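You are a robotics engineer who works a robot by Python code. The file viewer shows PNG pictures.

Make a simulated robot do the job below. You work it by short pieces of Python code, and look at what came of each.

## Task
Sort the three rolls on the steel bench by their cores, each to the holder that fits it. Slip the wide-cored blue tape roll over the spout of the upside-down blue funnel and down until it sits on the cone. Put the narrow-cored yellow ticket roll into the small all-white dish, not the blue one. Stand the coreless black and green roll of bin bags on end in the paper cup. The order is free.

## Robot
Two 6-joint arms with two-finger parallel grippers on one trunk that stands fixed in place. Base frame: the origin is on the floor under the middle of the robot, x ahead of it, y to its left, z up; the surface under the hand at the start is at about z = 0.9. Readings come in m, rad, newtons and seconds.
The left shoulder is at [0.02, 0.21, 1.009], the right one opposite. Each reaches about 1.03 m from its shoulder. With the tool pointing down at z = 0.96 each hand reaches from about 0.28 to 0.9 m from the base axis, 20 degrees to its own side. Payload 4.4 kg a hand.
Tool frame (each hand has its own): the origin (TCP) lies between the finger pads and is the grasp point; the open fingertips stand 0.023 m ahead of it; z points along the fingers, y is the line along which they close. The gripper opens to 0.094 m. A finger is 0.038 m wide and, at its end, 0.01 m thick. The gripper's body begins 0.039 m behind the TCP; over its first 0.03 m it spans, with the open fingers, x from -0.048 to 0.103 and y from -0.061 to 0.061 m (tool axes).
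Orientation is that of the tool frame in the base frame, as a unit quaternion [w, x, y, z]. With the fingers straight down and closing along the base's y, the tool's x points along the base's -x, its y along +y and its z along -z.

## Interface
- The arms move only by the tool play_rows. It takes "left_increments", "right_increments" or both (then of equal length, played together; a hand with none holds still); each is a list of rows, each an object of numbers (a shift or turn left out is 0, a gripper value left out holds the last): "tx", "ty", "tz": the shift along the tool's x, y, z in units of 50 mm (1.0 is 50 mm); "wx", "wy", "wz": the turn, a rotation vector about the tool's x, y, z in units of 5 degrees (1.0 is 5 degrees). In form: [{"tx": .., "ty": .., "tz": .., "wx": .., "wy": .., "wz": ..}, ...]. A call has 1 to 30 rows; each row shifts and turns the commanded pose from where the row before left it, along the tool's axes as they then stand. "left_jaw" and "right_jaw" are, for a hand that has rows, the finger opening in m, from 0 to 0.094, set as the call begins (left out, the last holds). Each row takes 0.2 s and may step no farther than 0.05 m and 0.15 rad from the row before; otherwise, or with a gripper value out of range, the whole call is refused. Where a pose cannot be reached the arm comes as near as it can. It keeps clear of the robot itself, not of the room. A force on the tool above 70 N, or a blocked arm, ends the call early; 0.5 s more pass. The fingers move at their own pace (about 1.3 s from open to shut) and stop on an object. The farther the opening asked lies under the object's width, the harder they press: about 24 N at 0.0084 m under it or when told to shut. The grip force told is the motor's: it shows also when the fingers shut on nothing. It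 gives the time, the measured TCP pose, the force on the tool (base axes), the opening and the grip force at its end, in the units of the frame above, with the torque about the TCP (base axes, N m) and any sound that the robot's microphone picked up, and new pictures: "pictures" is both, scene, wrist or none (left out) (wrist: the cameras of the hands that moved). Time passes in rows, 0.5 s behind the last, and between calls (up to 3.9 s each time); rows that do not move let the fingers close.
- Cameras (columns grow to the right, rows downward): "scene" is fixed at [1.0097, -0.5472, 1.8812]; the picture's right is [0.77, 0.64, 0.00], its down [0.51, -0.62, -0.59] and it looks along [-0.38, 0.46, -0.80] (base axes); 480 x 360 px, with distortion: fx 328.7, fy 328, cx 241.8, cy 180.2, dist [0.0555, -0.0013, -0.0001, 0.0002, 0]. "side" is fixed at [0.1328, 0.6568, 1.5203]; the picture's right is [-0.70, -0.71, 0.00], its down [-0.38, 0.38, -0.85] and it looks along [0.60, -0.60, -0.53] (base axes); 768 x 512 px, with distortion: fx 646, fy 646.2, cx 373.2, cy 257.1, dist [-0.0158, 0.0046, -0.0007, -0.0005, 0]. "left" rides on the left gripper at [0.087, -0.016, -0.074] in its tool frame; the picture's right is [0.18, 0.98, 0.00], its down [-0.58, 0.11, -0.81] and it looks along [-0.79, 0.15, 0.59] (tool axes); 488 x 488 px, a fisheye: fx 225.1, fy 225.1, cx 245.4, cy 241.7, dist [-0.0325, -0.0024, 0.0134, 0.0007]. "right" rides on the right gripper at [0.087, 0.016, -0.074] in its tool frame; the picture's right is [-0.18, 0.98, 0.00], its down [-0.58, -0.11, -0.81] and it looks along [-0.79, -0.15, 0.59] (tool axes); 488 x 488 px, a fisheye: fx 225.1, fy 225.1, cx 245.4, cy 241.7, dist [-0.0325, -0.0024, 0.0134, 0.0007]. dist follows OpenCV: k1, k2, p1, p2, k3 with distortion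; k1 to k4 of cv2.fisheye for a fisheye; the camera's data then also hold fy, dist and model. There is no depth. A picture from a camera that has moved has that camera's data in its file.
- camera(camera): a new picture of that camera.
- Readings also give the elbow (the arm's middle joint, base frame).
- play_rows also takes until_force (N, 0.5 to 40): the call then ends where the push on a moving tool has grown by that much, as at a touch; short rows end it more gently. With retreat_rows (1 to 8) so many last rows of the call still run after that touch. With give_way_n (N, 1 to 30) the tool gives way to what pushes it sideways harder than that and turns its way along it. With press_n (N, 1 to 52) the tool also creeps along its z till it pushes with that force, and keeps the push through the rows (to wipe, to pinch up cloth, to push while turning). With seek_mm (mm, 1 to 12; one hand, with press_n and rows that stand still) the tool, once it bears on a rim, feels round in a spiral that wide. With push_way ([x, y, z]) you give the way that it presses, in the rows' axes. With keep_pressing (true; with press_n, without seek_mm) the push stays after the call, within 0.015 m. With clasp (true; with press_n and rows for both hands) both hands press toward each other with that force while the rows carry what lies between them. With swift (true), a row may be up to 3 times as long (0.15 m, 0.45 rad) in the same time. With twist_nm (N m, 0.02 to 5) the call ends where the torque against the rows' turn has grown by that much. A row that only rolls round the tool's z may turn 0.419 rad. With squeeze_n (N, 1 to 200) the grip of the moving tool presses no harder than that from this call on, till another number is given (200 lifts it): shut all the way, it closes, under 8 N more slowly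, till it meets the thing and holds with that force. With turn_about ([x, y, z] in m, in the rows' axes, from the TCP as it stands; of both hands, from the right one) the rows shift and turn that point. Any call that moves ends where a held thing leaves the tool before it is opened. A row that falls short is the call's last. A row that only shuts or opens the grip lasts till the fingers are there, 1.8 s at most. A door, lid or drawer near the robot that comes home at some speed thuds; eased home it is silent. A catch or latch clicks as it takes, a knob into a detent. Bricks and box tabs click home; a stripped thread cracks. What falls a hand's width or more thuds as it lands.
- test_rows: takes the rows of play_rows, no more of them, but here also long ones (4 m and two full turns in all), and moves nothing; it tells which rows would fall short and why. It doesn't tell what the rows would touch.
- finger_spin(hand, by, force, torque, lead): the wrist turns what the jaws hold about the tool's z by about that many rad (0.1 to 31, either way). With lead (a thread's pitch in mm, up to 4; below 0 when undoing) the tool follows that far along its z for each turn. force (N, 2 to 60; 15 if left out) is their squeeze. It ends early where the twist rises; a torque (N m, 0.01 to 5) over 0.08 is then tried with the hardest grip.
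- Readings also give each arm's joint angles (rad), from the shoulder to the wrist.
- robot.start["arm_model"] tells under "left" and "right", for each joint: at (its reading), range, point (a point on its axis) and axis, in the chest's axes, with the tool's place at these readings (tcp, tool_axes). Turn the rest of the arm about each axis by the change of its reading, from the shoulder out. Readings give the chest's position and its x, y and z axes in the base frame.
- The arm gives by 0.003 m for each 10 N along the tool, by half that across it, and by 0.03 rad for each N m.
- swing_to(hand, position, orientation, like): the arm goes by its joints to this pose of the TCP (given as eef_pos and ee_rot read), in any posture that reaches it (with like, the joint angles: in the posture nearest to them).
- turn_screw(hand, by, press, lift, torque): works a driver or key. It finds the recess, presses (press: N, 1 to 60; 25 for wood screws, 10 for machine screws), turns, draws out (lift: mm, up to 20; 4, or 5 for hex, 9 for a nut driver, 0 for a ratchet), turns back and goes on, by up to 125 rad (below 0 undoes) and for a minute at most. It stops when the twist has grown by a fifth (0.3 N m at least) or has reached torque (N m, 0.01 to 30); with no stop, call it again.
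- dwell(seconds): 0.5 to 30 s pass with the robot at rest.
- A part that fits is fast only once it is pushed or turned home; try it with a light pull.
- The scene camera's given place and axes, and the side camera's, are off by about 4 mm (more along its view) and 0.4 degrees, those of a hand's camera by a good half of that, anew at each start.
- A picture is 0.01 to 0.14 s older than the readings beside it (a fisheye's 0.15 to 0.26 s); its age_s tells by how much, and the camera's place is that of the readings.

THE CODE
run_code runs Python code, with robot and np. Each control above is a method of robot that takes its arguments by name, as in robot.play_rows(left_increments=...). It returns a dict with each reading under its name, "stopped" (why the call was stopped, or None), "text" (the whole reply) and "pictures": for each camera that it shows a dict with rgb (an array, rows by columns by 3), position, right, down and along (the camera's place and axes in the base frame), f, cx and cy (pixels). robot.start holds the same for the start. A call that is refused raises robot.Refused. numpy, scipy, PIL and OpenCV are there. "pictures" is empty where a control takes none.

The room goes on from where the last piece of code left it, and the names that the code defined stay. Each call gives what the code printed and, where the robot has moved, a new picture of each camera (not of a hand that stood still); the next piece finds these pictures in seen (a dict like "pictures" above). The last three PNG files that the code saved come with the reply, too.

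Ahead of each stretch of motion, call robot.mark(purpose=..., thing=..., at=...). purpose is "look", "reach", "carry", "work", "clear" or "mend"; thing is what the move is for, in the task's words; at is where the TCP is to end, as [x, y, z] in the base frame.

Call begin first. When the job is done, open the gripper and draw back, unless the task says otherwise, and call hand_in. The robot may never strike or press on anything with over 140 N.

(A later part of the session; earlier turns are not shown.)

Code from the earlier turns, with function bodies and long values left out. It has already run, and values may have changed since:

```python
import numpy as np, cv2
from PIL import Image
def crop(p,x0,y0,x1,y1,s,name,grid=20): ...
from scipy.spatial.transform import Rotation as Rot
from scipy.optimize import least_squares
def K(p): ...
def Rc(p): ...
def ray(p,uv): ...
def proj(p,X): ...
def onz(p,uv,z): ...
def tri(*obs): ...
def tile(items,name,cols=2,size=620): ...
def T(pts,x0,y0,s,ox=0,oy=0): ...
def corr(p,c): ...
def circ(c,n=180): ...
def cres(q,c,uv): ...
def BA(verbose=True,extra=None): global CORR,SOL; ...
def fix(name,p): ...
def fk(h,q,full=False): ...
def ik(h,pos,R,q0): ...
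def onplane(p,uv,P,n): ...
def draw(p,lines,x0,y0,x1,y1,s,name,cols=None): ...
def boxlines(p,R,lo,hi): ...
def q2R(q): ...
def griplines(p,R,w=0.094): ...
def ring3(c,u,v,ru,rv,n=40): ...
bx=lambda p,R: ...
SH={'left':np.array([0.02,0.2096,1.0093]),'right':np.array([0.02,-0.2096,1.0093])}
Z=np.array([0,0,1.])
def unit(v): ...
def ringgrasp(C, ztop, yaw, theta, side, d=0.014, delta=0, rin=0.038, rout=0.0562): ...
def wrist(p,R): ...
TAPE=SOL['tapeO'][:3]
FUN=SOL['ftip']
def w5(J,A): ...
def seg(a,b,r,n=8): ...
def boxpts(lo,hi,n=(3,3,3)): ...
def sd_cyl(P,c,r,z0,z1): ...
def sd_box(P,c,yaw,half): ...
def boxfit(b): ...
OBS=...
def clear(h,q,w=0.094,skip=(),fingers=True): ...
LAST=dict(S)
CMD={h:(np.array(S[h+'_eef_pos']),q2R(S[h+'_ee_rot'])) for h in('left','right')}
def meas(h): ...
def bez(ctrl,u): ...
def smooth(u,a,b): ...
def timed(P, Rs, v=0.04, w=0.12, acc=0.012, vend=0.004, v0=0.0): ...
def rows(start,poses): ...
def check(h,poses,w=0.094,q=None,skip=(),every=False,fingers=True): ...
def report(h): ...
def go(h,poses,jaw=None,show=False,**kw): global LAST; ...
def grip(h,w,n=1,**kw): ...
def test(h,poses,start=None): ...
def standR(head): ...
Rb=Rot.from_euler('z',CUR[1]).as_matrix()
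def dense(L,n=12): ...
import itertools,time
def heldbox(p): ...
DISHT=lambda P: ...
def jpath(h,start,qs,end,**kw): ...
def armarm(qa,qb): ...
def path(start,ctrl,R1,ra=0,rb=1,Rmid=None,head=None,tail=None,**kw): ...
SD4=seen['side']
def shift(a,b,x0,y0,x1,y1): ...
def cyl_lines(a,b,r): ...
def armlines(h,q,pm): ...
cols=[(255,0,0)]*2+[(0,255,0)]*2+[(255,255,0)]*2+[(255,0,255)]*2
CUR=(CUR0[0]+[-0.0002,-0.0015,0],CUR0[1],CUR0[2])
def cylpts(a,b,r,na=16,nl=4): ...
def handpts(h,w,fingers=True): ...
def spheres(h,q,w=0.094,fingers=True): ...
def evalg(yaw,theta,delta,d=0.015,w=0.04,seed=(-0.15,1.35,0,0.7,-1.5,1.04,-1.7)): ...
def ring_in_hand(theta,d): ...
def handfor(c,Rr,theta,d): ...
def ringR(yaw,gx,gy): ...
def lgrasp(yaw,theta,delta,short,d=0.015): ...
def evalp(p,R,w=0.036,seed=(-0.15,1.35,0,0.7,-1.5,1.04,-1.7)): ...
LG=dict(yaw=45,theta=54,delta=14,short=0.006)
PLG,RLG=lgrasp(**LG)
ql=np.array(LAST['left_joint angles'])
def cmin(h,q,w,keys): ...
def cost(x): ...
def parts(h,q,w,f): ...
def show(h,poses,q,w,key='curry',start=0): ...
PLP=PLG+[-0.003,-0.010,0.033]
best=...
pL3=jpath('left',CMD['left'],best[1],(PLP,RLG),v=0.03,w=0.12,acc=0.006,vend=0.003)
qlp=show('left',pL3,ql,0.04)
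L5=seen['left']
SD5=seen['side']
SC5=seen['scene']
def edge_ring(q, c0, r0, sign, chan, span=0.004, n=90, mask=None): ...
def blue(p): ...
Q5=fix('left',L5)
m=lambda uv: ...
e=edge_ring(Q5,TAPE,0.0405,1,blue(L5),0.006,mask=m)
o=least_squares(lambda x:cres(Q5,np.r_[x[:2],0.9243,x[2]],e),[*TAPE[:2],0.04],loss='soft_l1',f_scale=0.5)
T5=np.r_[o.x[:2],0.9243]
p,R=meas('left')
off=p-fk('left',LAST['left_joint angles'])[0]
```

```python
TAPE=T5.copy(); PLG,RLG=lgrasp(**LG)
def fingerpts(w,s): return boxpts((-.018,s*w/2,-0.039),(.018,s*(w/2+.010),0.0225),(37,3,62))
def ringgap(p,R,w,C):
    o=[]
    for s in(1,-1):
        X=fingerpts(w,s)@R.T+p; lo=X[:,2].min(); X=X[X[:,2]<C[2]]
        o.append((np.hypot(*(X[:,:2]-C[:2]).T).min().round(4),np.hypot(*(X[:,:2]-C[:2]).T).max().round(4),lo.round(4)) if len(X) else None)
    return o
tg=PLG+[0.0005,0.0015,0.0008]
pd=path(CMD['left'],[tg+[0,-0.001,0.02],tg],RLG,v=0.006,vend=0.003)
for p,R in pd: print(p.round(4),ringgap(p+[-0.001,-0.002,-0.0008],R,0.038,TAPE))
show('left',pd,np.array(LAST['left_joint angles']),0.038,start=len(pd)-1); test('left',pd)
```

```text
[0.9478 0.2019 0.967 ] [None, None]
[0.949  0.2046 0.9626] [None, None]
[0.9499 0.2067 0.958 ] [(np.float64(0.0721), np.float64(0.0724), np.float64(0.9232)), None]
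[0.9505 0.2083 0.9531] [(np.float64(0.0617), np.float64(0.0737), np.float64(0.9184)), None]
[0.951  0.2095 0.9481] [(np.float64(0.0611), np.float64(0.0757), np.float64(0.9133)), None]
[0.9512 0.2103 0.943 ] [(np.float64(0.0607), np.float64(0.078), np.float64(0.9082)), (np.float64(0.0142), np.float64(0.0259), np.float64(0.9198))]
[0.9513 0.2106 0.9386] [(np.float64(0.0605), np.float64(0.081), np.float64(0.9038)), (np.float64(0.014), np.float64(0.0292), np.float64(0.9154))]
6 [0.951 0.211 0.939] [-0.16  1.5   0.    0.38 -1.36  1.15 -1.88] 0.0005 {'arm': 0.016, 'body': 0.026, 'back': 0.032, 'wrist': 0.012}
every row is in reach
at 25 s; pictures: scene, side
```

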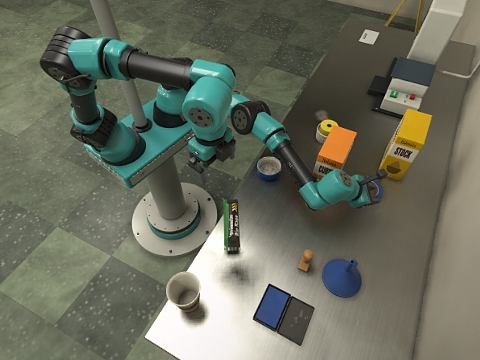

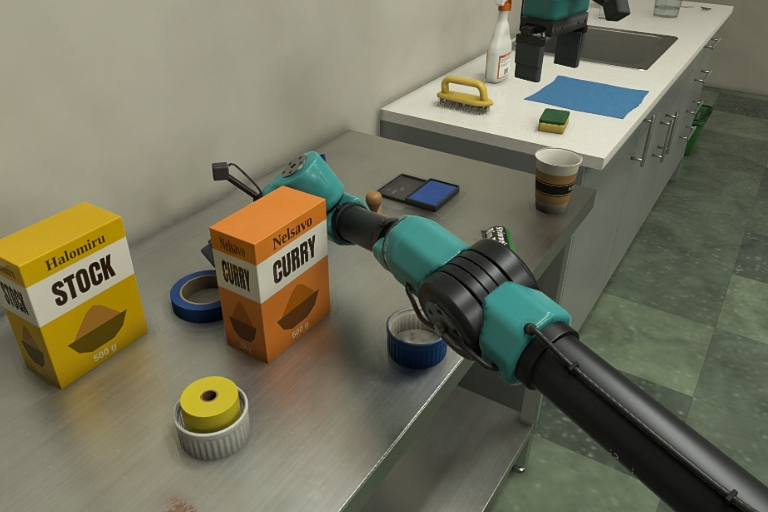

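```python
LG['yaw']=44; PLG,RLG=lgrasp(**LG); tg=PLG+[0.0005,0.0005,0.0003]
pd=path(CMD['left'],[tg+[0,-0.001,0.02],tg],RLG,v=0.006,vend=0.003)
print(ringgap(tg+[-0.001,-0.002,-0.0008],RLG,0.038,TAPE)); show('left',pd,np.array(LAST['left_joint angles']),0.038,start=len(pd)-1)
r=go('left',pd,until_force=5)
p,R=meas('left'); print(ringgap(p,R,0.038,TAPE),parts('left',np.array(LAST['left_joint angles']),0.038,OBS['curry']))
```

```text
[(np.float64(0.0612), np.float64(0.0824), np.float64(0.9033)), (np.float64(0.0148), np.float64(0.0307), np.float64(0.9149))]
5 [0.951 0.209 0.938] [-0.16  1.43  0.    0.52 -1.4   1.12 -1.8 ] 0.0 {'arm': 0.013, 'body': 0.025, 'back': 0.03, 'wrist': 0.013}
left t 27.3 pos [0.9489 0.2058 0.9369] err mm [-1.7 -3.3 -1.2] deg [ 0.15  0.01 -0.21] F [-0.1, 0.5, 0.1] T [-0.01, -0.02, -0.03] grip 0.038 0.1 q [-0.159, 1.414, 0.0, 0.569, -1.414, 1.114, -1.77] stopped None
[(np.float64(0.0618), np.float64(0.0838), np.float64(0.9029)), (np.float64(0.0155), np.float64(0.0318), np.float64(0.9146))] {'arm': np.float64(0.014), 'body': np.float64(0.023), 'back': np.float64(0.028), 'cam': np.float64(0.075), 'fing': np.float64(0.067), 'wrist': np.float64(0.015)}
at 27 s; pictures: scene, left, side
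```

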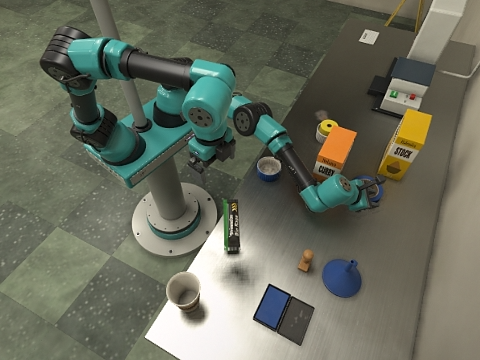

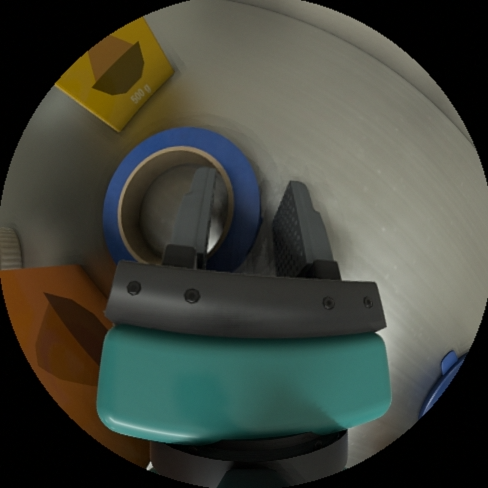

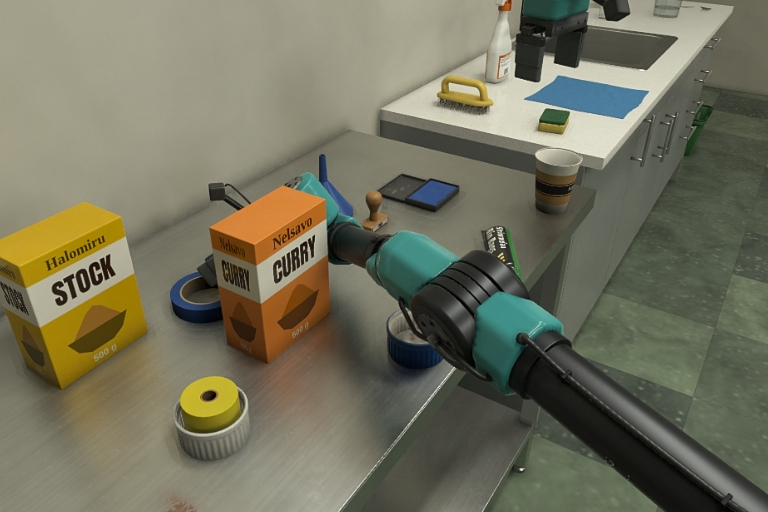

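```python
r=grip('left',0.004)
```

```text
left t 28.3 pos [0.9497 0.2068 0.9396] err mm [-0.9 -2.3  1.5] deg [-0.17 -0.15 -0.  ] F [0.9, 0.7, 4.1] T [-0.01, -0.17, -0.01] grip 0.021 24.6 q [-0.161, 1.415, 0.0, 0.557, -1.403, 1.112, -1.778] stopped None
at 28 s; pictures: scene, left, side
```

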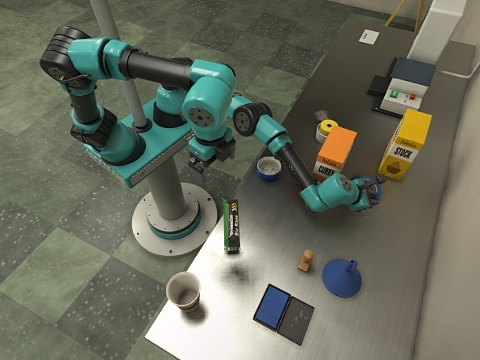

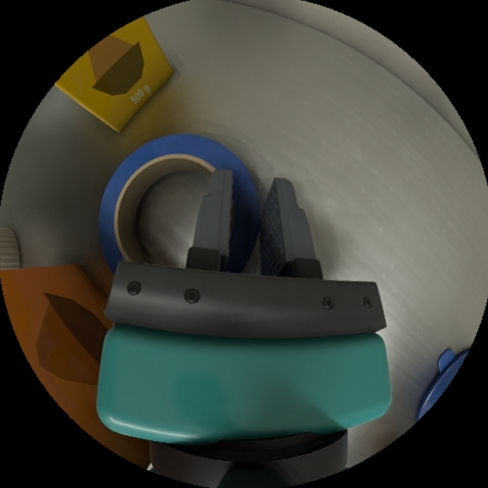

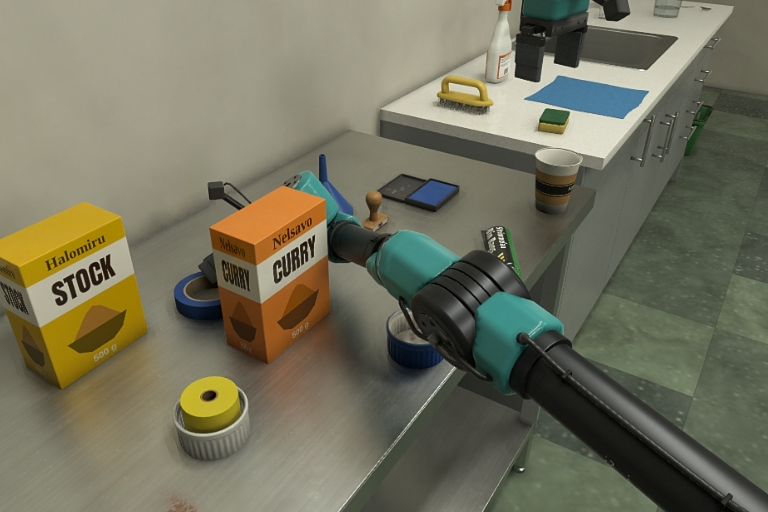

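```python
L6=seen['left']; SD6=seen['side']
def rcirc(x,r,dz=0,a=None):
    a=np.linspace(0,2*np.pi,121) if a is None else a
    Rr=Rot.from_rotvec([x[3],x[4],0]).as_matrix()
    return x[:3]+np.c_[r*np.cos(a),r*np.sin(a),np.full(len(a),dz)]@Rr.T
def edges(q,x,r,dz,sign,chan,span,mask,n=100,thr=1.0):
    im=cv2.GaussianBlur(chan.astype(np.float32),(0,0),0.6); a=np.linspace(0,2*np.pi,n,endpoint=False)
    p0=proj(q,rcirc(x,r,dz,a)); t=proj(q,rcirc(x,r,dz,a+0.01))-p0; t/=np.linalg.norm(t,axis=1)[:,None]; nr=np.c_[t[:,1],-t[:,0]]
    nr*=np.sign(((proj(q,rcirc(x,r+0.001,dz,a))-p0)*nr).sum(1))[:,None]; s=np.linspace(-span,span,int(span*8)+1); out=[]
    for i in range(n):
        uv=(p0[i]+np.outer(s,nr[i])).astype(np.float32); v=cv2.remap(im,uv[None,:,0],uv[None,:,1],cv2.INTER_CUBIC)[0]; g=sign*np.gradient(v,s); k=g[1:-1].argmax()+1
        if mask(uv[k]) and g[k]>thr: out.append((a[i],*uv[k]))
    return np.array(out)
def fitring(x,specs,iters=(9,4,2)):
    x=np.array(x,float)
    for span in iters:
        E=[edges(q,x,r,dz,sg,ch,span*k,m) for q,r,dz,sg,ch,m,k in specs]
        def f(y):
            o=[]
            for (q,r,dz,*_),e in zip(specs,E):
                if len(e)<2: continue
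                p0=proj(q,rcirc(y,r,dz,e[:,0])); t=proj(q,rcirc(y,r,dz,e[:,0]+0.01))-p0; t/=np.linalg.norm(t,axis=1)[:,None]; dd=e[:,1:]-p0
                o+=list(dd[:,0]*t[:,1]-dd[:,1]*t[:,0])
            return np.array(o)
        o=least_squares(f,x,loss='cauchy',f_scale=0.5,x_scale=[.001,.001,.001,.02,.02]); x=o.x
    print('ring',x[:3].round(4),'tilt',np.degrees(x[3:]).round(1),'n',[len(e) for e in E],'med',np.median(np.abs(o.fun)).round(2)); return x
Q6=fix('left',L6); S6=fix('side',SD6); m=lambda uv:uv[1]<256 and not(186<uv[0]<237 and uv[1]>164) and uv[0]<256
ms=lambda uv:uv[0]<198
x0=np.r_[TAPE+[0.002,-0.004,0.005],np.radians([4,4])]
X6=fitring(x0,[(Q6,0.0415,0,1,blue(L6),m,1),(Q6,0.0562,0,-1,blue(L6),lambda uv:m(uv) and uv[0]<225,1),(S6,0.0415,0,1,blue(SD6),ms,0.5),(S6,0.0562,0,-1,blue(SD6),ms,0.5)],(9,6,3,2))
Ls=[rcirc(X6,0.0562),rcirc(X6,0.038),rcirc(X6,0.038,-0.0245),rcirc(X6,0.0562,-0.0245)]
i1=draw(Q6,Ls,85,120,325,290,4,None); i2=draw(S6,Ls,160,245,240,330,8,None); Image.fromarray(np.hstack([i1,i2])).save('a.png')
print('lowest',Ls[3][:,2].min())
```

```text
ring [0.9178 0.245  0.9266] tilt [3.5 2.2] n [46, 43, 36, 40] med 0.29
lowest 0.8981571686446588
at 28 s; pictures: a.png
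```

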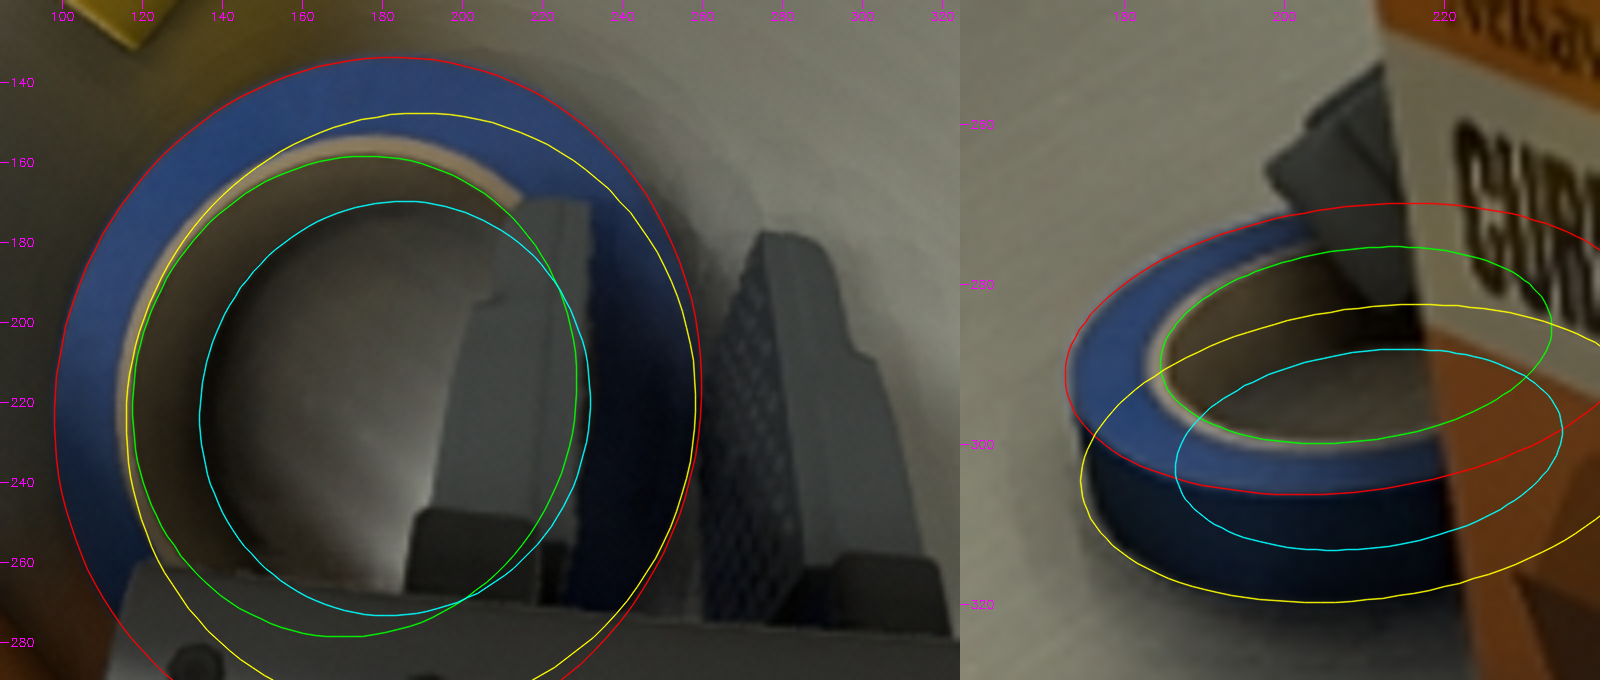

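```python
uR=unit(np.r_[(FUN-SH['right'])[:2],0]); lR=np.cross(Z,uR)
for theta in(52,55,58,61):
  for g in(0,4):
    for yaw in(-22,-16,-10,-4):
        axis=-lR*g; Rr=ringR(yaw,axis[0],axis[1]); o=[]
        for zc in(0.952,1.048):
            p,R=handfor(np.r_[FUN[:2],zc],Rr,theta,0.015); q,e=ik('right',p,R,[-0.15,1.3,0,0.7,-1.4,0.5,-1.9]); o.append((q,e))
        print(theta,g,yaw,'seat',o[0][0][3:6].round(2),round(o[0][1],4),'top',o[1][0][3:6].round(2),round(o[1][1],4),{k:v for k,v in clear('right',o[0][0],0.022,fingers=False).items() if v<0.03})
```

```text
52 0 -22 seat [ 0.38 -1.13  0.77] 0.005 top [ 0.37 -1.07  0.82] 0.0164 {'stamp': 0.004, 'spout': 0.013}
52 0 -16 seat [ 0.38 -1.05  0.7 ] 0.0032 top [ 0.37 -0.98  0.76] 0.015 {'stamp': 0.007, 'spout': 0.012}
52 0 -10 seat [ 0.37 -0.94  0.64] 0.0032 top [ 0.36 -0.88  0.71] 0.0151 {'stamp': 0.01, 'spout': 0.012}
52 0 -4 seat [ 0.36 -0.81  0.59] 0.0052 top [ 0.35 -0.76  0.66] 0.017 {'stamp': 0.012, 'spout': 0.014}
52 4 -22 seat [ 0.59 -1.33  0.68] 0.0 top [ 0.38 -1.12  0.79] 0.0075 {'stamp': -0.0, 'spout': 0.013}
52 4 -16 seat [ 0.64 -1.32  0.58] 0.0 top [ 0.37 -1.03  0.72] 0.0058 {'stamp': 0.002, 'spout': 0.013}
52 4 -10 seat [ 0.65 -1.25  0.49] 0.0 top [ 0.37 -0.93  0.66] 0.0058 {'stamp': 0.006, 'spout': 0.014}
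52 4 -4 seat [ 0.6  -1.08  0.44] 0.0 top [ 0.36 -0.8   0.61] 0.0077 {'stamp': 0.011, 'spout': 0.014}
55 0 -22 seat [ 0.38 -1.2   0.75] 0.0004 top [ 0.38 -1.13  0.8 ] 0.0115 {'stamp': 0.003, 'spout': 0.011}
55 0 -16 seat [ 0.53 -1.22  0.63] 0.0 top [ 0.37 -1.04  0.73] 0.0096 {'stamp': 0.005, 'spout': 0.011}
55 0 -10 seat [ 0.54 -1.14  0.55] 0.0 top [ 0.37 -0.94  0.67] 0.0095 {'stamp': 0.009, 'spout': 0.011}
55 0 -4 seat [ 0.43 -0.91  0.52] 0.0 top [ 0.36 -0.81  0.62] 0.0113 {'stamp': 0.013, 'spout': 0.011}
55 4 -22 seat [ 0.68 -1.5   0.65] 0.0 top [ 0.38 -1.18  0.77] 0.0028 {'stamp': -0.004, 'spout': 0.015}
55 4 -16 seat [ 0.73 -1.51  0.55] 0.0 top [ 0.38 -1.1   0.69] 0.0007 {'stamp': -0.001, 'spout': 0.015}
55 4 -10 seat [ 0.74 -1.49  0.45] 0.0 top [ 0.38 -0.99  0.63] 0.0005 {'stamp': 0.003, 'spout': 0.016}
55 4 -4 seat [ 0.72 -1.39  0.36] 0.0 top [ 0.37 -0.85  0.57] 0.0022 {'stamp': 0.006, 'spout': 0.016}
58 0 -22 seat [ 0.59 -1.42  0.68] 0.0 top [ 0.38 -1.19  0.78] 0.0068 {'stamp': -0.001, 'spout': 0.013}
58 0 -16 seat [ 0.66 -1.43  0.58] 0.0 top [ 0.38 -1.11  0.7 ] 0.0046 {'stamp': 0.002, 'spout': 0.013}
58 0 -10 seat [ 0.68 -1.38  0.48] 0.0 top [ 0.38 -0.99  0.64] 0.0042 {'stamp': 0.006, 'spout': 0.013}
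58 0 -4 seat [ 0.65 -1.24  0.4 ] 0.0 top [ 0.36 -0.86  0.58] 0.0059 {'stamp': 0.008, 'spout': 0.013}
58 4 -22 seat [ 0.74 -1.64  0.64] 0.0 top [ 0.52 -1.34  0.71] 0.0 {'stamp': -0.007, 'spout': 0.017}
58 4 -16 seat [ 0.78 -1.69  0.53] 0.0 top [ 0.6  -1.34  0.6 ] 0.0 {'stamp': -0.003, 'spout': 0.017}
58 4 -10 seat [ 0.79 -1.7   0.42] 0.0 top [ 0.62 -1.28  0.51] 0.0 {'stamp': -0.001, 'spout': 0.017}
58 4 -4 seat [ 0.79 -1.67  0.32] 0.0 top [ 0.58 -1.11  0.44] 0.0 {'stamp': 0.001, 'spout': 0.018}
61 0 -22 seat [ 0.67 -1.57  0.66] 0.0 top [ 0.38 -1.26  0.76] 0.0026 {'stamp': -0.004, 'spout': 0.015}
61 0 -16 seat [ 0.73 -1.61  0.55] 0.0 top [ 0.39 -1.18  0.67] 0.0 {'stamp': -0.0, 'spout': 0.015}
61 0 -10 seat [ 0.75 -1.6   0.44] 0.0 top [ 0.47 -1.13  0.57] 0.0 {'stamp': 0.001, 'spout': 0.015}
61 0 -4 seat [ 0.74 -1.54  0.34] 0.0 top [ 0.37 -0.92  0.54] 0.0008 {'stamp': 0.003, 'spout': 0.015}
61 4 -22 seat [ 0.77 -1.78  0.64] 0.0 top [ 0.63 -1.51  0.68] 0.0 {'stamp': -0.007, 'spout': 0.019}
61 4 -16 seat [ 0.81 -1.84  0.53] 0.0 top [ 0.69 -1.53  0.57] 0.0 {'stamp': -0.006, 'spout': 0.019}
61 4 -10 seat [ 0.82 -1.9   0.42] 0.0 top [ 0.71 -1.5   0.46] 0.0 {'stamp': -0.007, 'spout': 0.019}
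61 4 -4 seat [ 0.81 -1.93  0.3 ] 0.0 top [ 0.7  -1.4   0.37] 0.0 {'stamp': -0.003, 'spout': 0.019}
at 28 s; pictures: none, as the robot has not moved
```

```python
pm,Rm=meas('left'); Rr6=Rot.from_rotvec([X6[3],X6[4],0]).as_matrix()
def inhand(pm,Rm,X):
    Rr=Rot.from_rotvec([X[3],X[4],0]).as_matrix(); return Rr.T@(pm-X[:3]),Rr.T@Rm
IH=inhand(pm,Rm,X6)
def lhand(top,dyaw,IH): Rz=Rot.from_euler('z',dyaw,degrees=True).as_matrix(); return np.array(top)+Rz@IH[0],Rz@IH[1]
def ringpts(p,R,IH):
    Rr=R@IH[1].T; c=p-Rr@IH[0]; P=np.vstack([circ([0,0,z,r],36) for z in(0,-0.0245) for r in(0.038,0.0562)])@Rr.T+c; return np.c_[P,np.zeros(len(P))]
ql=np.array(LAST['left_joint angles'])
for Sx,Sy in((0.90,0.045),(0.915,0.045),(0.92,0.06)):
    print('spot',Sx,Sy)
    for dy in(-25,-35,-45):
        p,R=lhand([Sx,Sy,0.9243],dy,IH); q,e=ik('left',p,R,[-0.25,1.3,0,0.9,-1.6,0.7,-1.5]); print('  L',dy,q.round(2),round(e,4),{k:v for k,v in clear('left',q,0.04,fingers=False).items() if v<0.05})
    for yaw in(5,-5,-12):
        p,R=ringgrasp(np.array([Sx,Sy,0]),0.9243,np.radians(yaw),54,-1,d=0.015); q,e=ik('right',p,R,[-0.25,1.3,0,1,-1.7,0.4,-1.5]); print('  R',yaw,q.round(2),round(e,4),{k:v for k,v in clear('right',q,0.04,fingers=False).items() if v<0.05})
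```

```text
spot 0.9 0.045
  L -25 [-0.34  1.27  0.    1.02 -1.58  0.84 -1.55] 0.0 {'table': 0.029, 'stamp': 0.025}
  L -35 [-0.31  1.19  0.    1.18 -1.74  0.69 -1.5 ] 0.0 {'table': 0.029, 'stamp': 0.036}
  L -45 [-0.27  1.13  0.    1.28 -1.91  0.54 -1.45] 0.0 {'table': 0.029, 'stamp': 0.046}
  R 5 [-0.21  1.12  0.    1.29 -2.09  0.36 -1.23] 0.0 {'table': 0.028, 'stamp': 0.045}
  R -5 [-0.26  1.12  0.    1.3  -1.96  0.53 -1.21] 0.0 {'table': 0.028}
  R -12 [-0.29  1.14  0.    1.29 -1.87  0.64 -1.19] 0.0 {'table': 0.028, 'curry': 0.048, 'bluedish': 0.046}
spot 0.915 0.045
  L -25 [-0.34  1.32  0.    0.91 -1.52  0.84 -1.64] 0.0 {'table': 0.029, 'stamp': 0.021}
  L -35 [-0.31  1.23  0.    1.09 -1.68  0.68 -1.58] 0.0 {'table': 0.029, 'stamp': 0.029}
  L -45 [-0.27  1.17  0.    1.2  -1.84  0.53 -1.53] 0.0 {'table': 0.029, 'stamp': 0.042}
  R 5 [-0.22  1.15  0.    1.22 -1.99  0.34 -1.33] 0.0 {'table': 0.028, 'stamp': 0.038}
  R -5 [-0.26  1.16  0.    1.23 -1.89  0.51 -1.29] 0.0 {'table': 0.028}
  R -12 [-0.29  1.17  0.    1.22 -1.82  0.63 -1.26] 0.0 {'table': 0.028}
spot 0.92 0.06
  L -25 [-0.32  1.31  0.    0.91 -1.53  0.83 -1.64] 0.0 {'table': 0.029, 'stamp': 0.034}
  L -35 [-0.29  1.23  0.    1.08 -1.68  0.67 -1.59] 0.0 {'table': 0.029, 'stamp': 0.04}
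  L -45 [-0.25  1.16  0.    1.2  -1.85  0.51 -1.54] 0.0 {'table': 0.029}
  R 5 [-0.24  1.18  0.    1.17 -1.91  0.35 -1.39] 0.0 {'table': 0.028, 'stamp': 0.049}
  R -5 [-0.28  1.19  0.    1.18 -1.84  0.52 -1.33] 0.0 {'table': 0.028}
  R -12 [-0.31  1.2   0.    1.16 -1.77  0.63 -1.31] 0.0 {'table': 0.028, 'curry': 0.04}
at 28 s; pictures: none, as the robot has not moved
```

```python
SPOT=np.array([0.915,0.05,0.9243])
pE,RE=lhand(SPOT+[0,0,0.016],-35,IH); qE,e=ik('left',pE,RE,[-0.3,1.2,0,1.1,-1.7,0.68,-1.58])
best=None
for dz1,dy1,m2 in itertools.product((0.03,0.04),(-0.012,-0.025),(-8,-16)):
    qa,ea=ik('left',CMD['left'][0]+[-0.008,dy1,dz1],RLG,ql)
    p_,R_=lhand([0.915,0.13,0.9243+0.03],m2-6,IH); qb,eb=ik('left',p_,R_,qE)
    ps=jpath('left',CMD['left'],[ql,qa,qb,qE],(pE,RE),v=0.022,w=0.1,acc=0.005,vend=0.003)
    q=ql; cs=[]; rs=[]; el=[]
    for p,R in ps:
        q,e=ik('left',p,R,q); cs.append(cmin('left',q,0.021,('curry','stamp','bluedish'))); rs.append(OBS['curry'](ringpts(p,R,IH)).min()); el.append(q[3])
    print(dz1,dy1,m2,len(ps),np.round(cs,3),np.round(min(rs),3),np.round(min(el),2))
    s=min(cs[2:])+0.3*min(rs)
    if best is None or s>best[0]: best=(s,ps)
pL4=best[1]; show('left',pL4,ql,0.021); print([round(ringpts(p,R,IH)[:,2].min(),4) for p,R in pL4]); test('left',pL4)
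```

```text
0.03 -0.012 -8 15 [0.015 0.018 0.016 0.015 0.024 0.035 0.046 0.058 0.069 0.071 0.061 0.053
 0.048 0.045 0.043] 0.028 0.55
0.03 -0.012 -16 15 [0.015 0.018 0.017 0.014 0.021 0.031 0.042 0.053 0.065 0.073 0.063 0.055
 0.049 0.045 0.043] 0.028 0.55
0.03 -0.025 -8 15 [0.016 0.019 0.016 0.017 0.026 0.037 0.048 0.059 0.07  0.071 0.061 0.053
 0.048 0.045 0.043] 0.028 0.53
0.03 -0.025 -16 15 [0.016 0.019 0.017 0.016 0.024 0.033 0.043 0.055 0.066 0.073 0.063 0.055
 0.049 0.045 0.043] 0.029 0.54
0.04 -0.012 -8 15 [0.014 0.018 0.017 0.015 0.024 0.034 0.046 0.058 0.069 0.072 0.062 0.054
 0.048 0.045 0.043] 0.028 0.54
0.04 -0.012 -16 15 [0.014 0.018 0.018 0.014 0.021 0.03  0.041 0.053 0.064 0.074 0.064 0.055
 0.049 0.045 0.043] 0.029 0.54
0.04 -0.025 -8 15 [0.015 0.019 0.017 0.016 0.026 0.036 0.047 0.059 0.07  0.072 0.061 0.054
 0.048 0.045 0.043] 0.028 0.53
0.04 -0.025 -16 15 [0.015 0.019 0.018 0.016 0.023 0.033 0.043 0.054 0.065 0.074 0.063 0.055
 0.049 0.045 0.043] 0.03 0.53
0 [0.95  0.205 0.943] [-0.16  1.43  0.    0.53 -1.4   1.12 -1.8 ] 0.0 {'arm': 0.016, 'body': 0.024, 'back': 0.029, 'wrist': 0.015}
1 [0.949 0.197 0.951] [-0.17  1.41  0.    0.55 -1.4   1.12 -1.79] 0.0 {'arm': 0.022, 'body': 0.021, 'back': 0.028, 'wrist': 0.019}
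2 [0.948 0.183 0.958] [-0.19  1.39  0.    0.59 -1.4   1.11 -1.78] 0.0 {'arm': 0.031, 'body': 0.017, 'back': 0.031, 'wrist': 0.025}
3 [0.948 0.163 0.965] [-0.21  1.36  0.    0.64 -1.42  1.08 -1.76] 0.0 {'arm': 0.044, 'body': 0.016, 'back': 0.04, 'wrist': 0.032}
4 [0.948 0.142 0.968] [-0.23  1.34  0.    0.7  -1.43  1.04 -1.74] 0.0 {'body': 0.026, 'back': 0.049, 'wrist': 0.041}
5 [0.947 0.12  0.97 ] [-0.24  1.32  0.    0.77 -1.46  0.99 -1.71] 0.0 {'body': 0.036}
6 [0.945 0.099 0.97 ] [-0.26  1.29  0.    0.83 -1.48  0.95 -1.69] 0.0 {'body': 0.047}
7 [0.941 0.078 0.968] [-0.27  1.27  0.    0.88 -1.51  0.89 -1.67] 0.0 {}
8 [0.938 0.059 0.967] [-0.28  1.26  0.    0.94 -1.54  0.85 -1.65] 0.0 {}
9 [0.934 0.044 0.965] [-0.29  1.24  0.    0.98 -1.57  0.8  -1.64] 0.0 {}
10 [0.93  0.03  0.962] [-0.3   1.23  0.    1.01 -1.59  0.77 -1.63] 0.0 {}
11 [0.926 0.02  0.961] [-0.3   1.22  0.    1.04 -1.61  0.74 -1.62] 0.0 {}
12 [0.923 0.011 0.959] [-0.31  1.22  0.    1.07 -1.63  0.71 -1.61] 0.0 {}
13 [0.921 0.005 0.958] [-0.31  1.21  0.    1.08 -1.64  0.69 -1.61] 0.0 {}
14 [0.919 0.001 0.957] [-0.31  1.21  0.    1.09 -1.65  0.68 -1.61] 0.0 {}
[np.float64(0.9018), np.float64(0.9093), np.float64(0.917), np.float64(0.9232), np.float64(0.9267), np.float64(0.9281), np.float64(0.9281), np.float64(0.9269), np.float64(0.9251), np.float64(0.9231), np.float64(0.9211), np.float64(0.9193), np.float64(0.9177), np.float64(0.9166), np.float64(0.9158)]
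every row is in reach
at 28 s; pictures: scene, side
```

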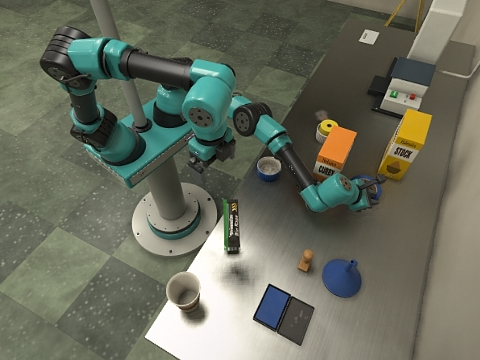

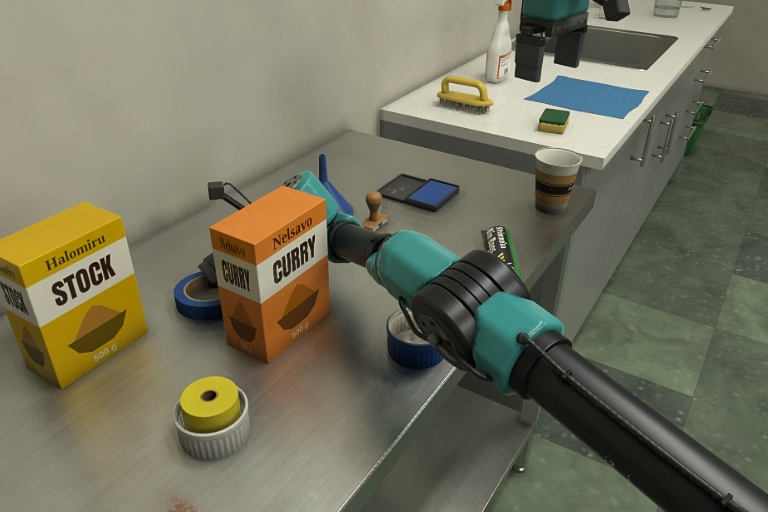

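```python
robot.mark(purpose='carry',thing='blue tape roll',at=(pE-[0,0,0.016]).tolist())
r=go('left',pL4)
```

```text
left t 31.5 pos [ 9.171e-01 -6.000e-04  9.566e-01] err mm [-2.2 -2.  -0.2] deg [-0.14  0.11 -0.01] F [-0.1, -0.5, -0.9] T [0.0, 0.03, -0.01] grip 0.0203 23.8 q [-0.314, 1.206, 0.0, 1.096, -1.653, 0.684, -1.599] stopped None
at 32 s; pictures: scene, left, side
```

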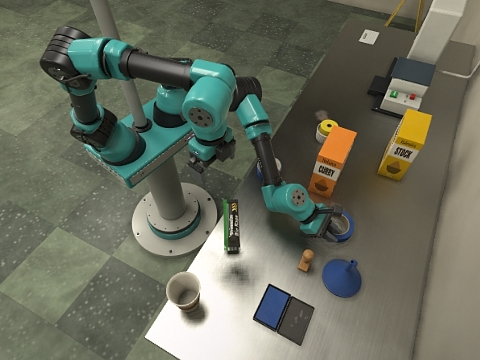

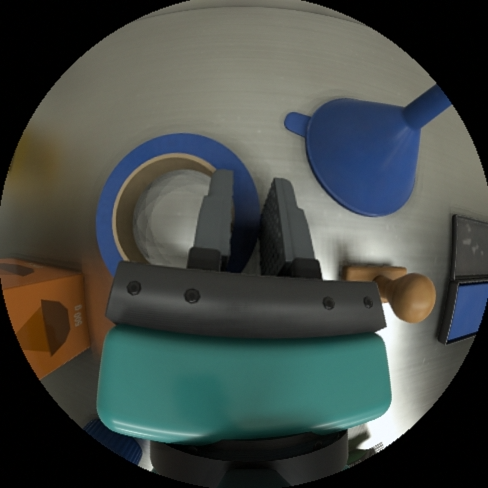

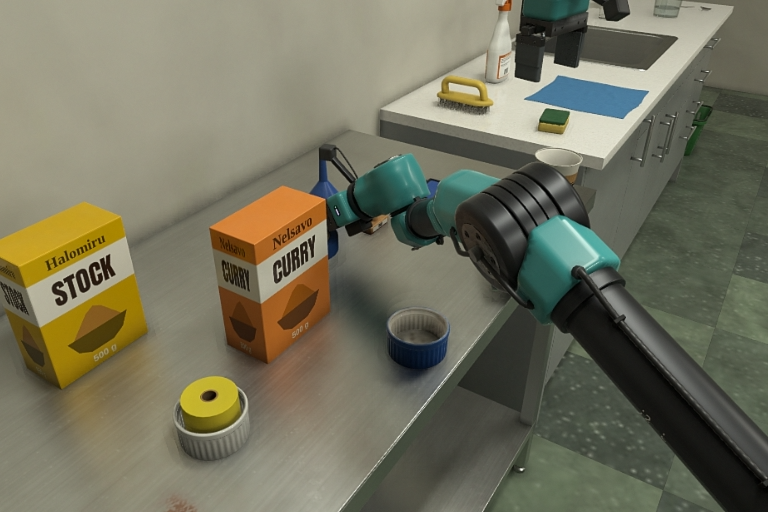

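```python
L7=seen['left']; SD7=seen['side']; SC7=seen['scene']; Q7=fix('left',L7); C7=fix('scene',SC7)
print('curry shift',shift(SD4,SD7,268,232,320,286))
pm,Rm=meas('left'); x0=np.r_[pm-Rm@IH[1].T@IH[0],0,0]
m=lambda uv:uv[1]<256 and not(186<uv[0]<237 and uv[1]>164) and uv[0]<256
X7=fitring(x0,[(Q7,0.0415,0,1,blue(L7),m,1),(Q7,0.0562,0,-1,blue(L7),lambda uv:m(uv) and uv[0]<225,1),(Q7,0.038,-0.0245,-1,L7['rgb'].mean(2),lambda uv:m(uv) and uv[0]<190,0.7)],(6,3,2))
Ls=[rcirc(X7,0.0562),rcirc(X7,0.038),rcirc(X7,0.038,-0.0245),circ(SOL['funB']),circ([*FUN[:2],0.9715,0.008]),circ([*FUN[:2],0.932,0.038]),np.array([0.9045,-0.1118,0.9616])]
draw(Q7,Ls,85,70,470,340,3.3,'a.png')
draw(C7,Ls,290,195,375,300,9,'b.png');
```

```text
curry shift (array([ 0.04, -0.04], dtype=float32), 0.976)
ring [0.9156 0.0474 0.9427] tilt [1.5 0.5] n [46, 43, 37] med 0.27
at 32 s; pictures: a.png, b.png
```

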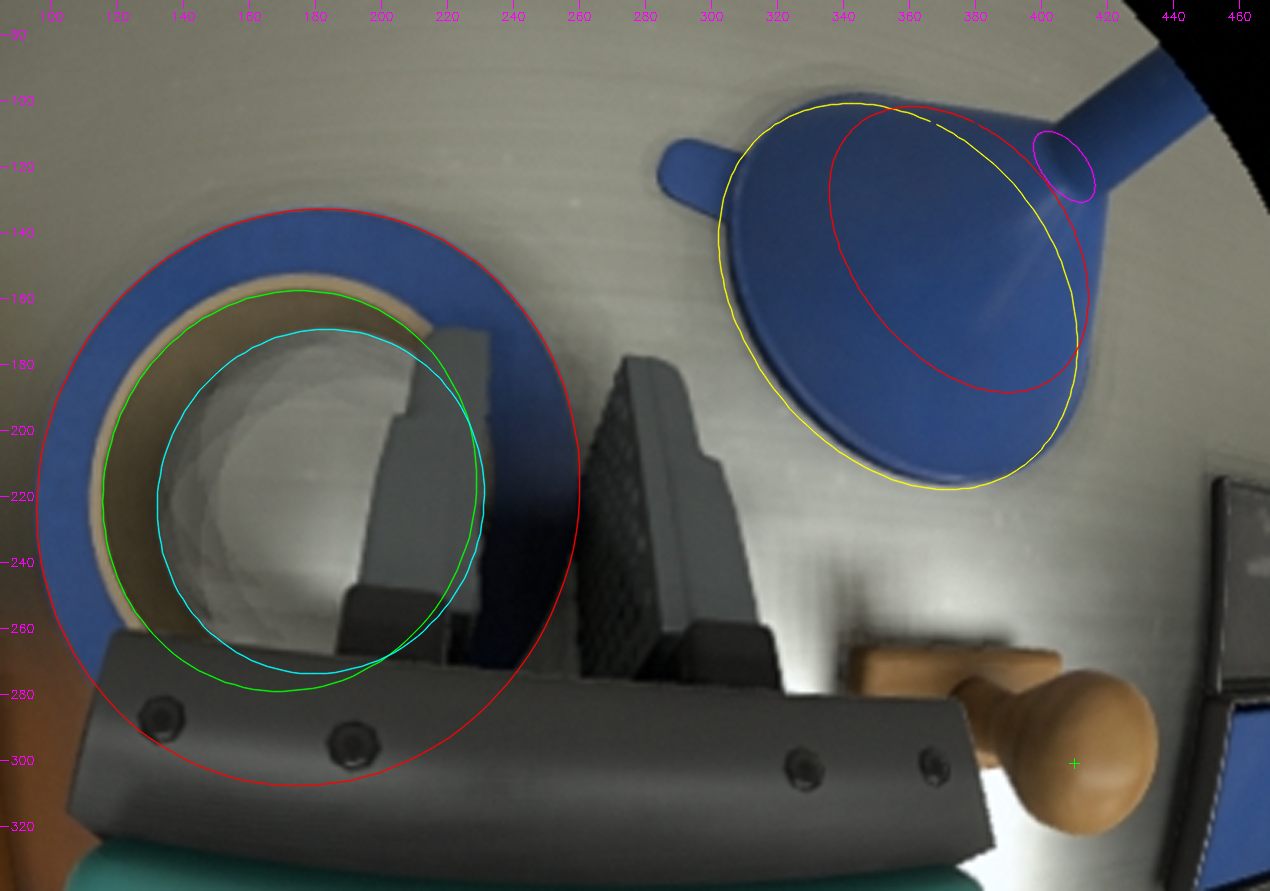

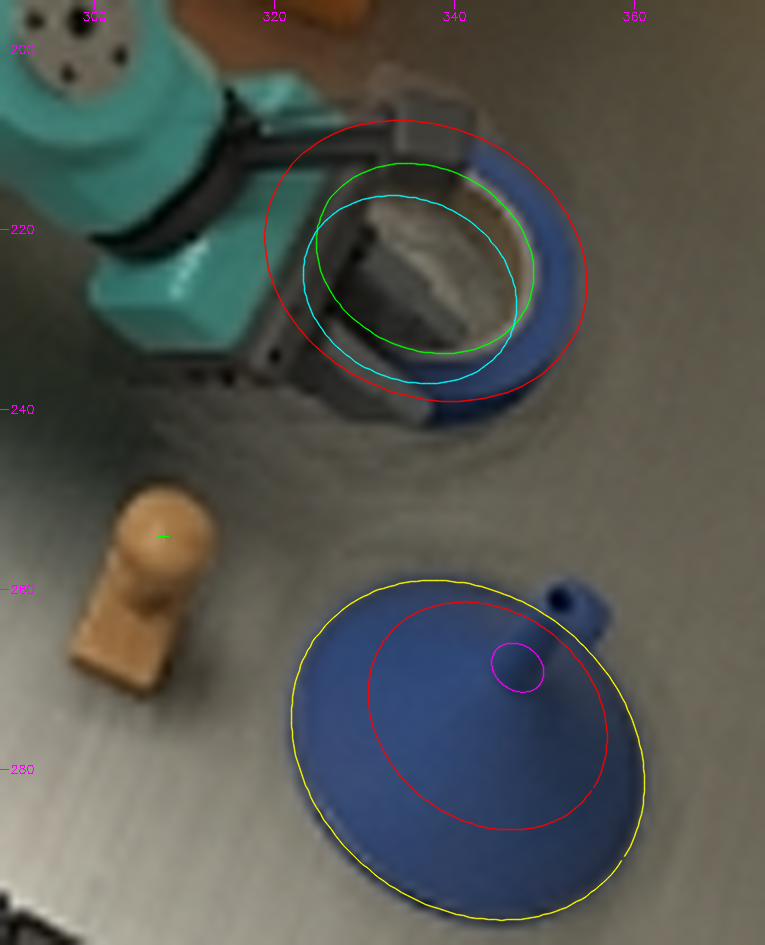

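```python
p0,R0=CMD['left']; pd=path(CMD['left'],[p0-[0,0,0.021]],R0,v=0.004,vend=0.002)
r=go('left',pd,until_force=3)
if r['stopped']: CMD['left']=(np.r_[p0[:2],LAST['left_eef_pos'][2]],R0)
```

```text
left t 33.4 pos [ 0.9182 -0.0021  0.9407] err mm [0. 0. 0.] deg [0. 0. 0.] F [0.2, 0.8, -0.8] T [-0.04, -0.04, -0.01] grip 0.0203 23.7 q [-0.305, 1.223, 0.0, 1.103, -1.691, 0.682, -1.559] stopped stopped in row 6 (left hand): the force on the tool changed by as much as was asked; the commanded pose now lies on the row's line, as far along as the tool got
t: 33.4
left_eef_pos: [0.9182, -0.0021, 0.9407]
left_ee_rot: [-0.109, 0.891, 0.032, 0.441]
left_ft_force: [0.2, 0.8, -0.8]
left_torque: [-0.04, -0.04, -0.01]
left_grip_width: 0.0203
left_grip_force: 23.7
left_joint angles: [-0.305, 1.223, 0.0, 1.103, -1.691, 0.682, -1.559]
left_elbow: [0.4534, 0.1231, 1.1678]
right_eef_pos: [0.6288, -0.1967, 1.2639]
right_ee_rot: [0.0, 0.001, 1.0, 0.0]
right_ft_force: [0.3, 0.4, -0.1]
right_torque: [-0.01, 0.0, 0.0]
right_grip_width: 0.0942
right_grip_force: 0.2
right_joint angles: [-0.363, 0.476, 0.0, 1.255, -0.326, 1.541, 0.394]
right_elbow: [0.253, -0.2616, 1.4109]
left joints allow a turn about the tool's z of: [1.396, -4.538]
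chest position: [-0.0001, 0.0001, 1.0093]
chest axes: [[1.0, 0.0, 0.0], [0.0, 1.0, 0.0], [0.0, 0.0, 1.0]]
stopped in row 6 (left hand): the force on the tool changed by as much as was asked; the commanded pose now lies on the row's line, as far along as the tool got
at 33 s; pictures: scene, left, side
```

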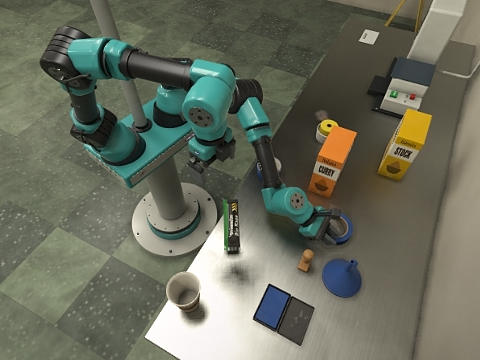

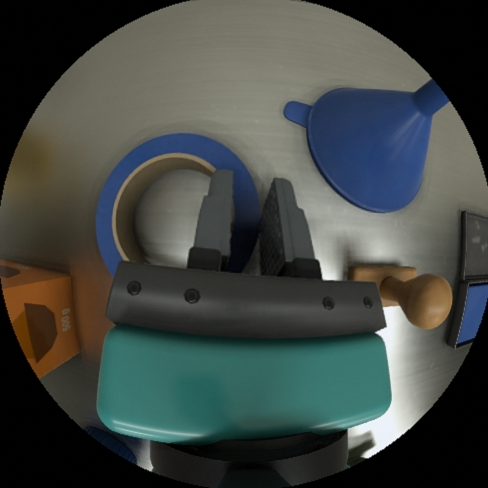

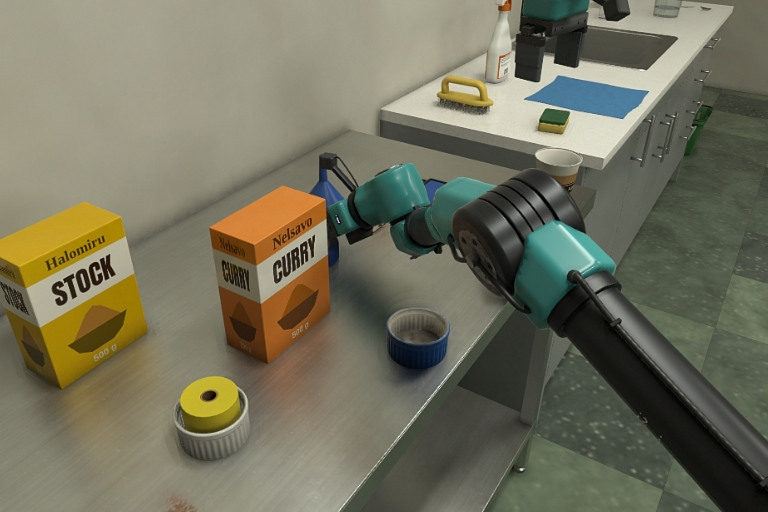

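```python
ql=np.array(LAST['left_joint angles']); qr=np.array(LAST['right_joint angles']); p0,R0=CMD['left']
qa,e=ik('left',p0+[-0.003,0.002,0.10],R0,ql); qb,e=ik('left',p0+[-0.12,0.06,0.36],R0,qa); print(qa.round(2),qb.round(2))
qP=np.array([-0.22,0.35,0,1.40,-1.1,0.85,-1.45]); pP,RP=fk('left',qP); print(pP,RP.round(2))
pL5=jpath('left',CMD['left'],[ql,qa,qb,qP],(pP,RP),v=0.045,w=0.13,acc=0.012,vend=0.006)
q=ql; TP=np.r_[X7[:2]+[0.001,-0.0015],0.9243]
for i,(p,R) in enumerate(pL5):
    q,e=ik('left',p,R,q); print(i,p.round(3),q.round(2),{k:v for k,v in clear('left',q,0.036).items() if v<0.06},round(armarm(q,qr),3),ringgap(p+[-0.001,-0.003,0],R,0.036,TP) if i<3 else '')
test('left',pL5)
```

```text
[-0.36  1.13  0.    1.05 -1.48  0.72 -1.8 ] [-0.49  0.69  0.    1.23 -1.2   0.89 -2.1 ]
[0.72234781 0.33765226 1.3683355 ] [[ 0.17  0.67  0.72]
 [ 0.76 -0.56  0.34]
 [ 0.63  0.49 -0.61]]
0 [0.92  0.002 0.95 ] [-0.31  1.22  0.    1.09 -1.67  0.68 -1.59] {'table': 0.018, 'stamp': 0.039} 0.181 [(np.float64(0.0596), np.float64(0.0707), np.float64(0.918)), None]
1 [0.919 0.004 0.971] [-0.32  1.19  0.    1.09 -1.63  0.69 -1.63] {'table': 0.039, 'stamp': 0.05} 0.176 [None, None]
2 [0.917 0.008 1.003] [-0.33  1.15  0.    1.09 -1.58  0.71 -1.68] {} 0.171 [None, None]
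3 [0.912 0.015 1.045] [-0.35  1.1   0.    1.1  -1.52  0.73 -1.74] {} 0.147 
4 [0.903 0.026 1.086] [-0.36  1.04  0.    1.11 -1.47  0.75 -1.78] {} 0.126 
5 [0.893 0.041 1.126] [-0.37  0.98  0.    1.13 -1.42  0.77 -1.82] {} 0.115 
6 [0.88  0.058 1.165] [-0.38  0.91  0.    1.15 -1.37  0.79 -1.84] {} 0.103 
7 [0.866 0.079 1.2  ] [-0.38  0.85  0.    1.18 -1.33  0.81 -1.85] {} 0.106 
8 [0.851 0.104 1.233] [-0.38  0.78  0.    1.2  -1.29  0.82 -1.84] {} 0.119 
9 [0.834 0.131 1.263] [-0.37  0.71  0.    1.23 -1.25  0.83 -1.83] {} 0.14 
10 [0.816 0.162 1.289] [-0.36  0.65  0.    1.26 -1.22  0.84 -1.8 ] {} 0.147 
11 [0.798 0.195 1.312] [-0.34  0.58  0.    1.29 -1.19  0.85 -1.75] {} 0.16 
12 [0.78  0.228 1.33 ] [-0.32  0.52  0.    1.32 -1.16  0.86 -1.7 ] {} 0.182 
13 [0.764 0.259 1.344] [-0.3   0.47  0.    1.34 -1.14  0.86 -1.64] {} 0.206 
14 [0.75  0.285 1.354] [-0.27  0.43  0.    1.36 -1.13  0.86 -1.58] {} 0.227 
15 [0.74  0.305 1.36 ] [-0.25  0.4   0.    1.38 -1.11  0.85 -1.53] {} 0.245 
16 [0.731 0.32  1.364] [-0.24  0.37  0.    1.39 -1.11  0.85 -1.49] {} 0.259 
17 [0.726 0.331 1.367] [-0.23  0.36  0.    1.4  -1.1   0.85 -1.47] {} 0.269 
18 [0.722 0.338 1.368] [-0.22  0.35  0.    1.4  -1.1   0.85 -1.45] {} 0.275 
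every row is in reach
at 33 s; pictures: scene, side
```

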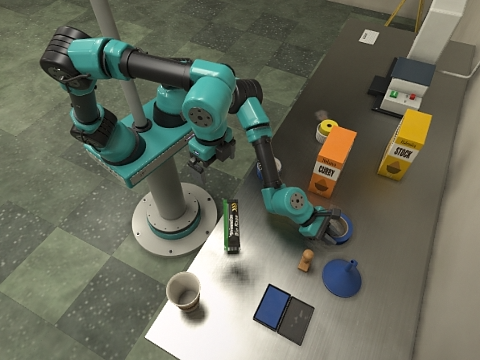

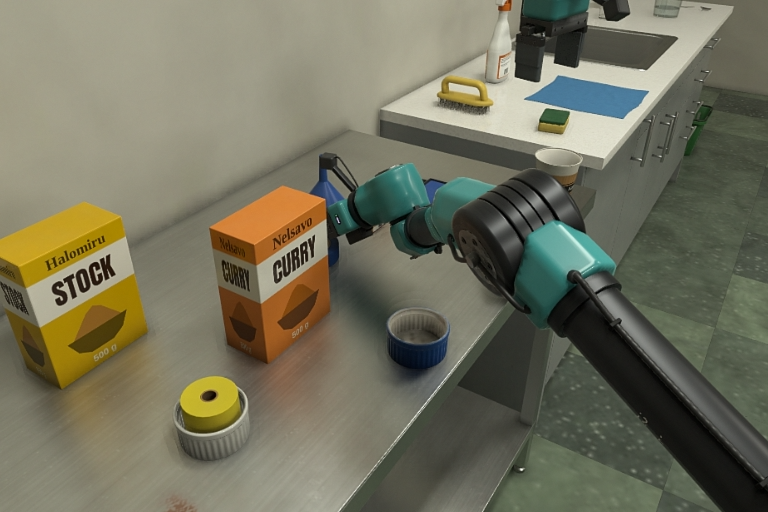

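```python
pL5=jpath('left',CMD['left'],[ql,qa,qb,qP],(pP,RP),v=0.045,w=0.13,acc=0.008,vend=0.006)
robot.mark(purpose='clear',thing='blue tape roll',at=pP.tolist())
grip('left',0.038)
r=go('left',pL5)
```

```text
left t 33.9 pos [ 0.9182 -0.0022  0.9406] err mm [-1.1 -3.6 -0.1] deg [-0.17 -0.26  0.06] F [-0.6, 0.4, -0.2] T [0.02, 0.02, -0.02] grip 0.0385 0.0 q [-0.305, 1.223, 0.0, 1.103, -1.691, 0.682, -1.559] stopped None
left t 38.5 pos [0.7198 0.3375 1.3676] err mm [-2.5 -0.2 -0.7] deg [-0.34  0.02 -0.03] F [-0.5, -0.1, -0.2] T [0.01, -0.02, 0.0] grip 0.0385 0.0 q [-0.22, 0.346, 0.0, 1.407, -1.096, 0.848, -1.449] stopped None
at 39 s; pictures: scene, left, side
```

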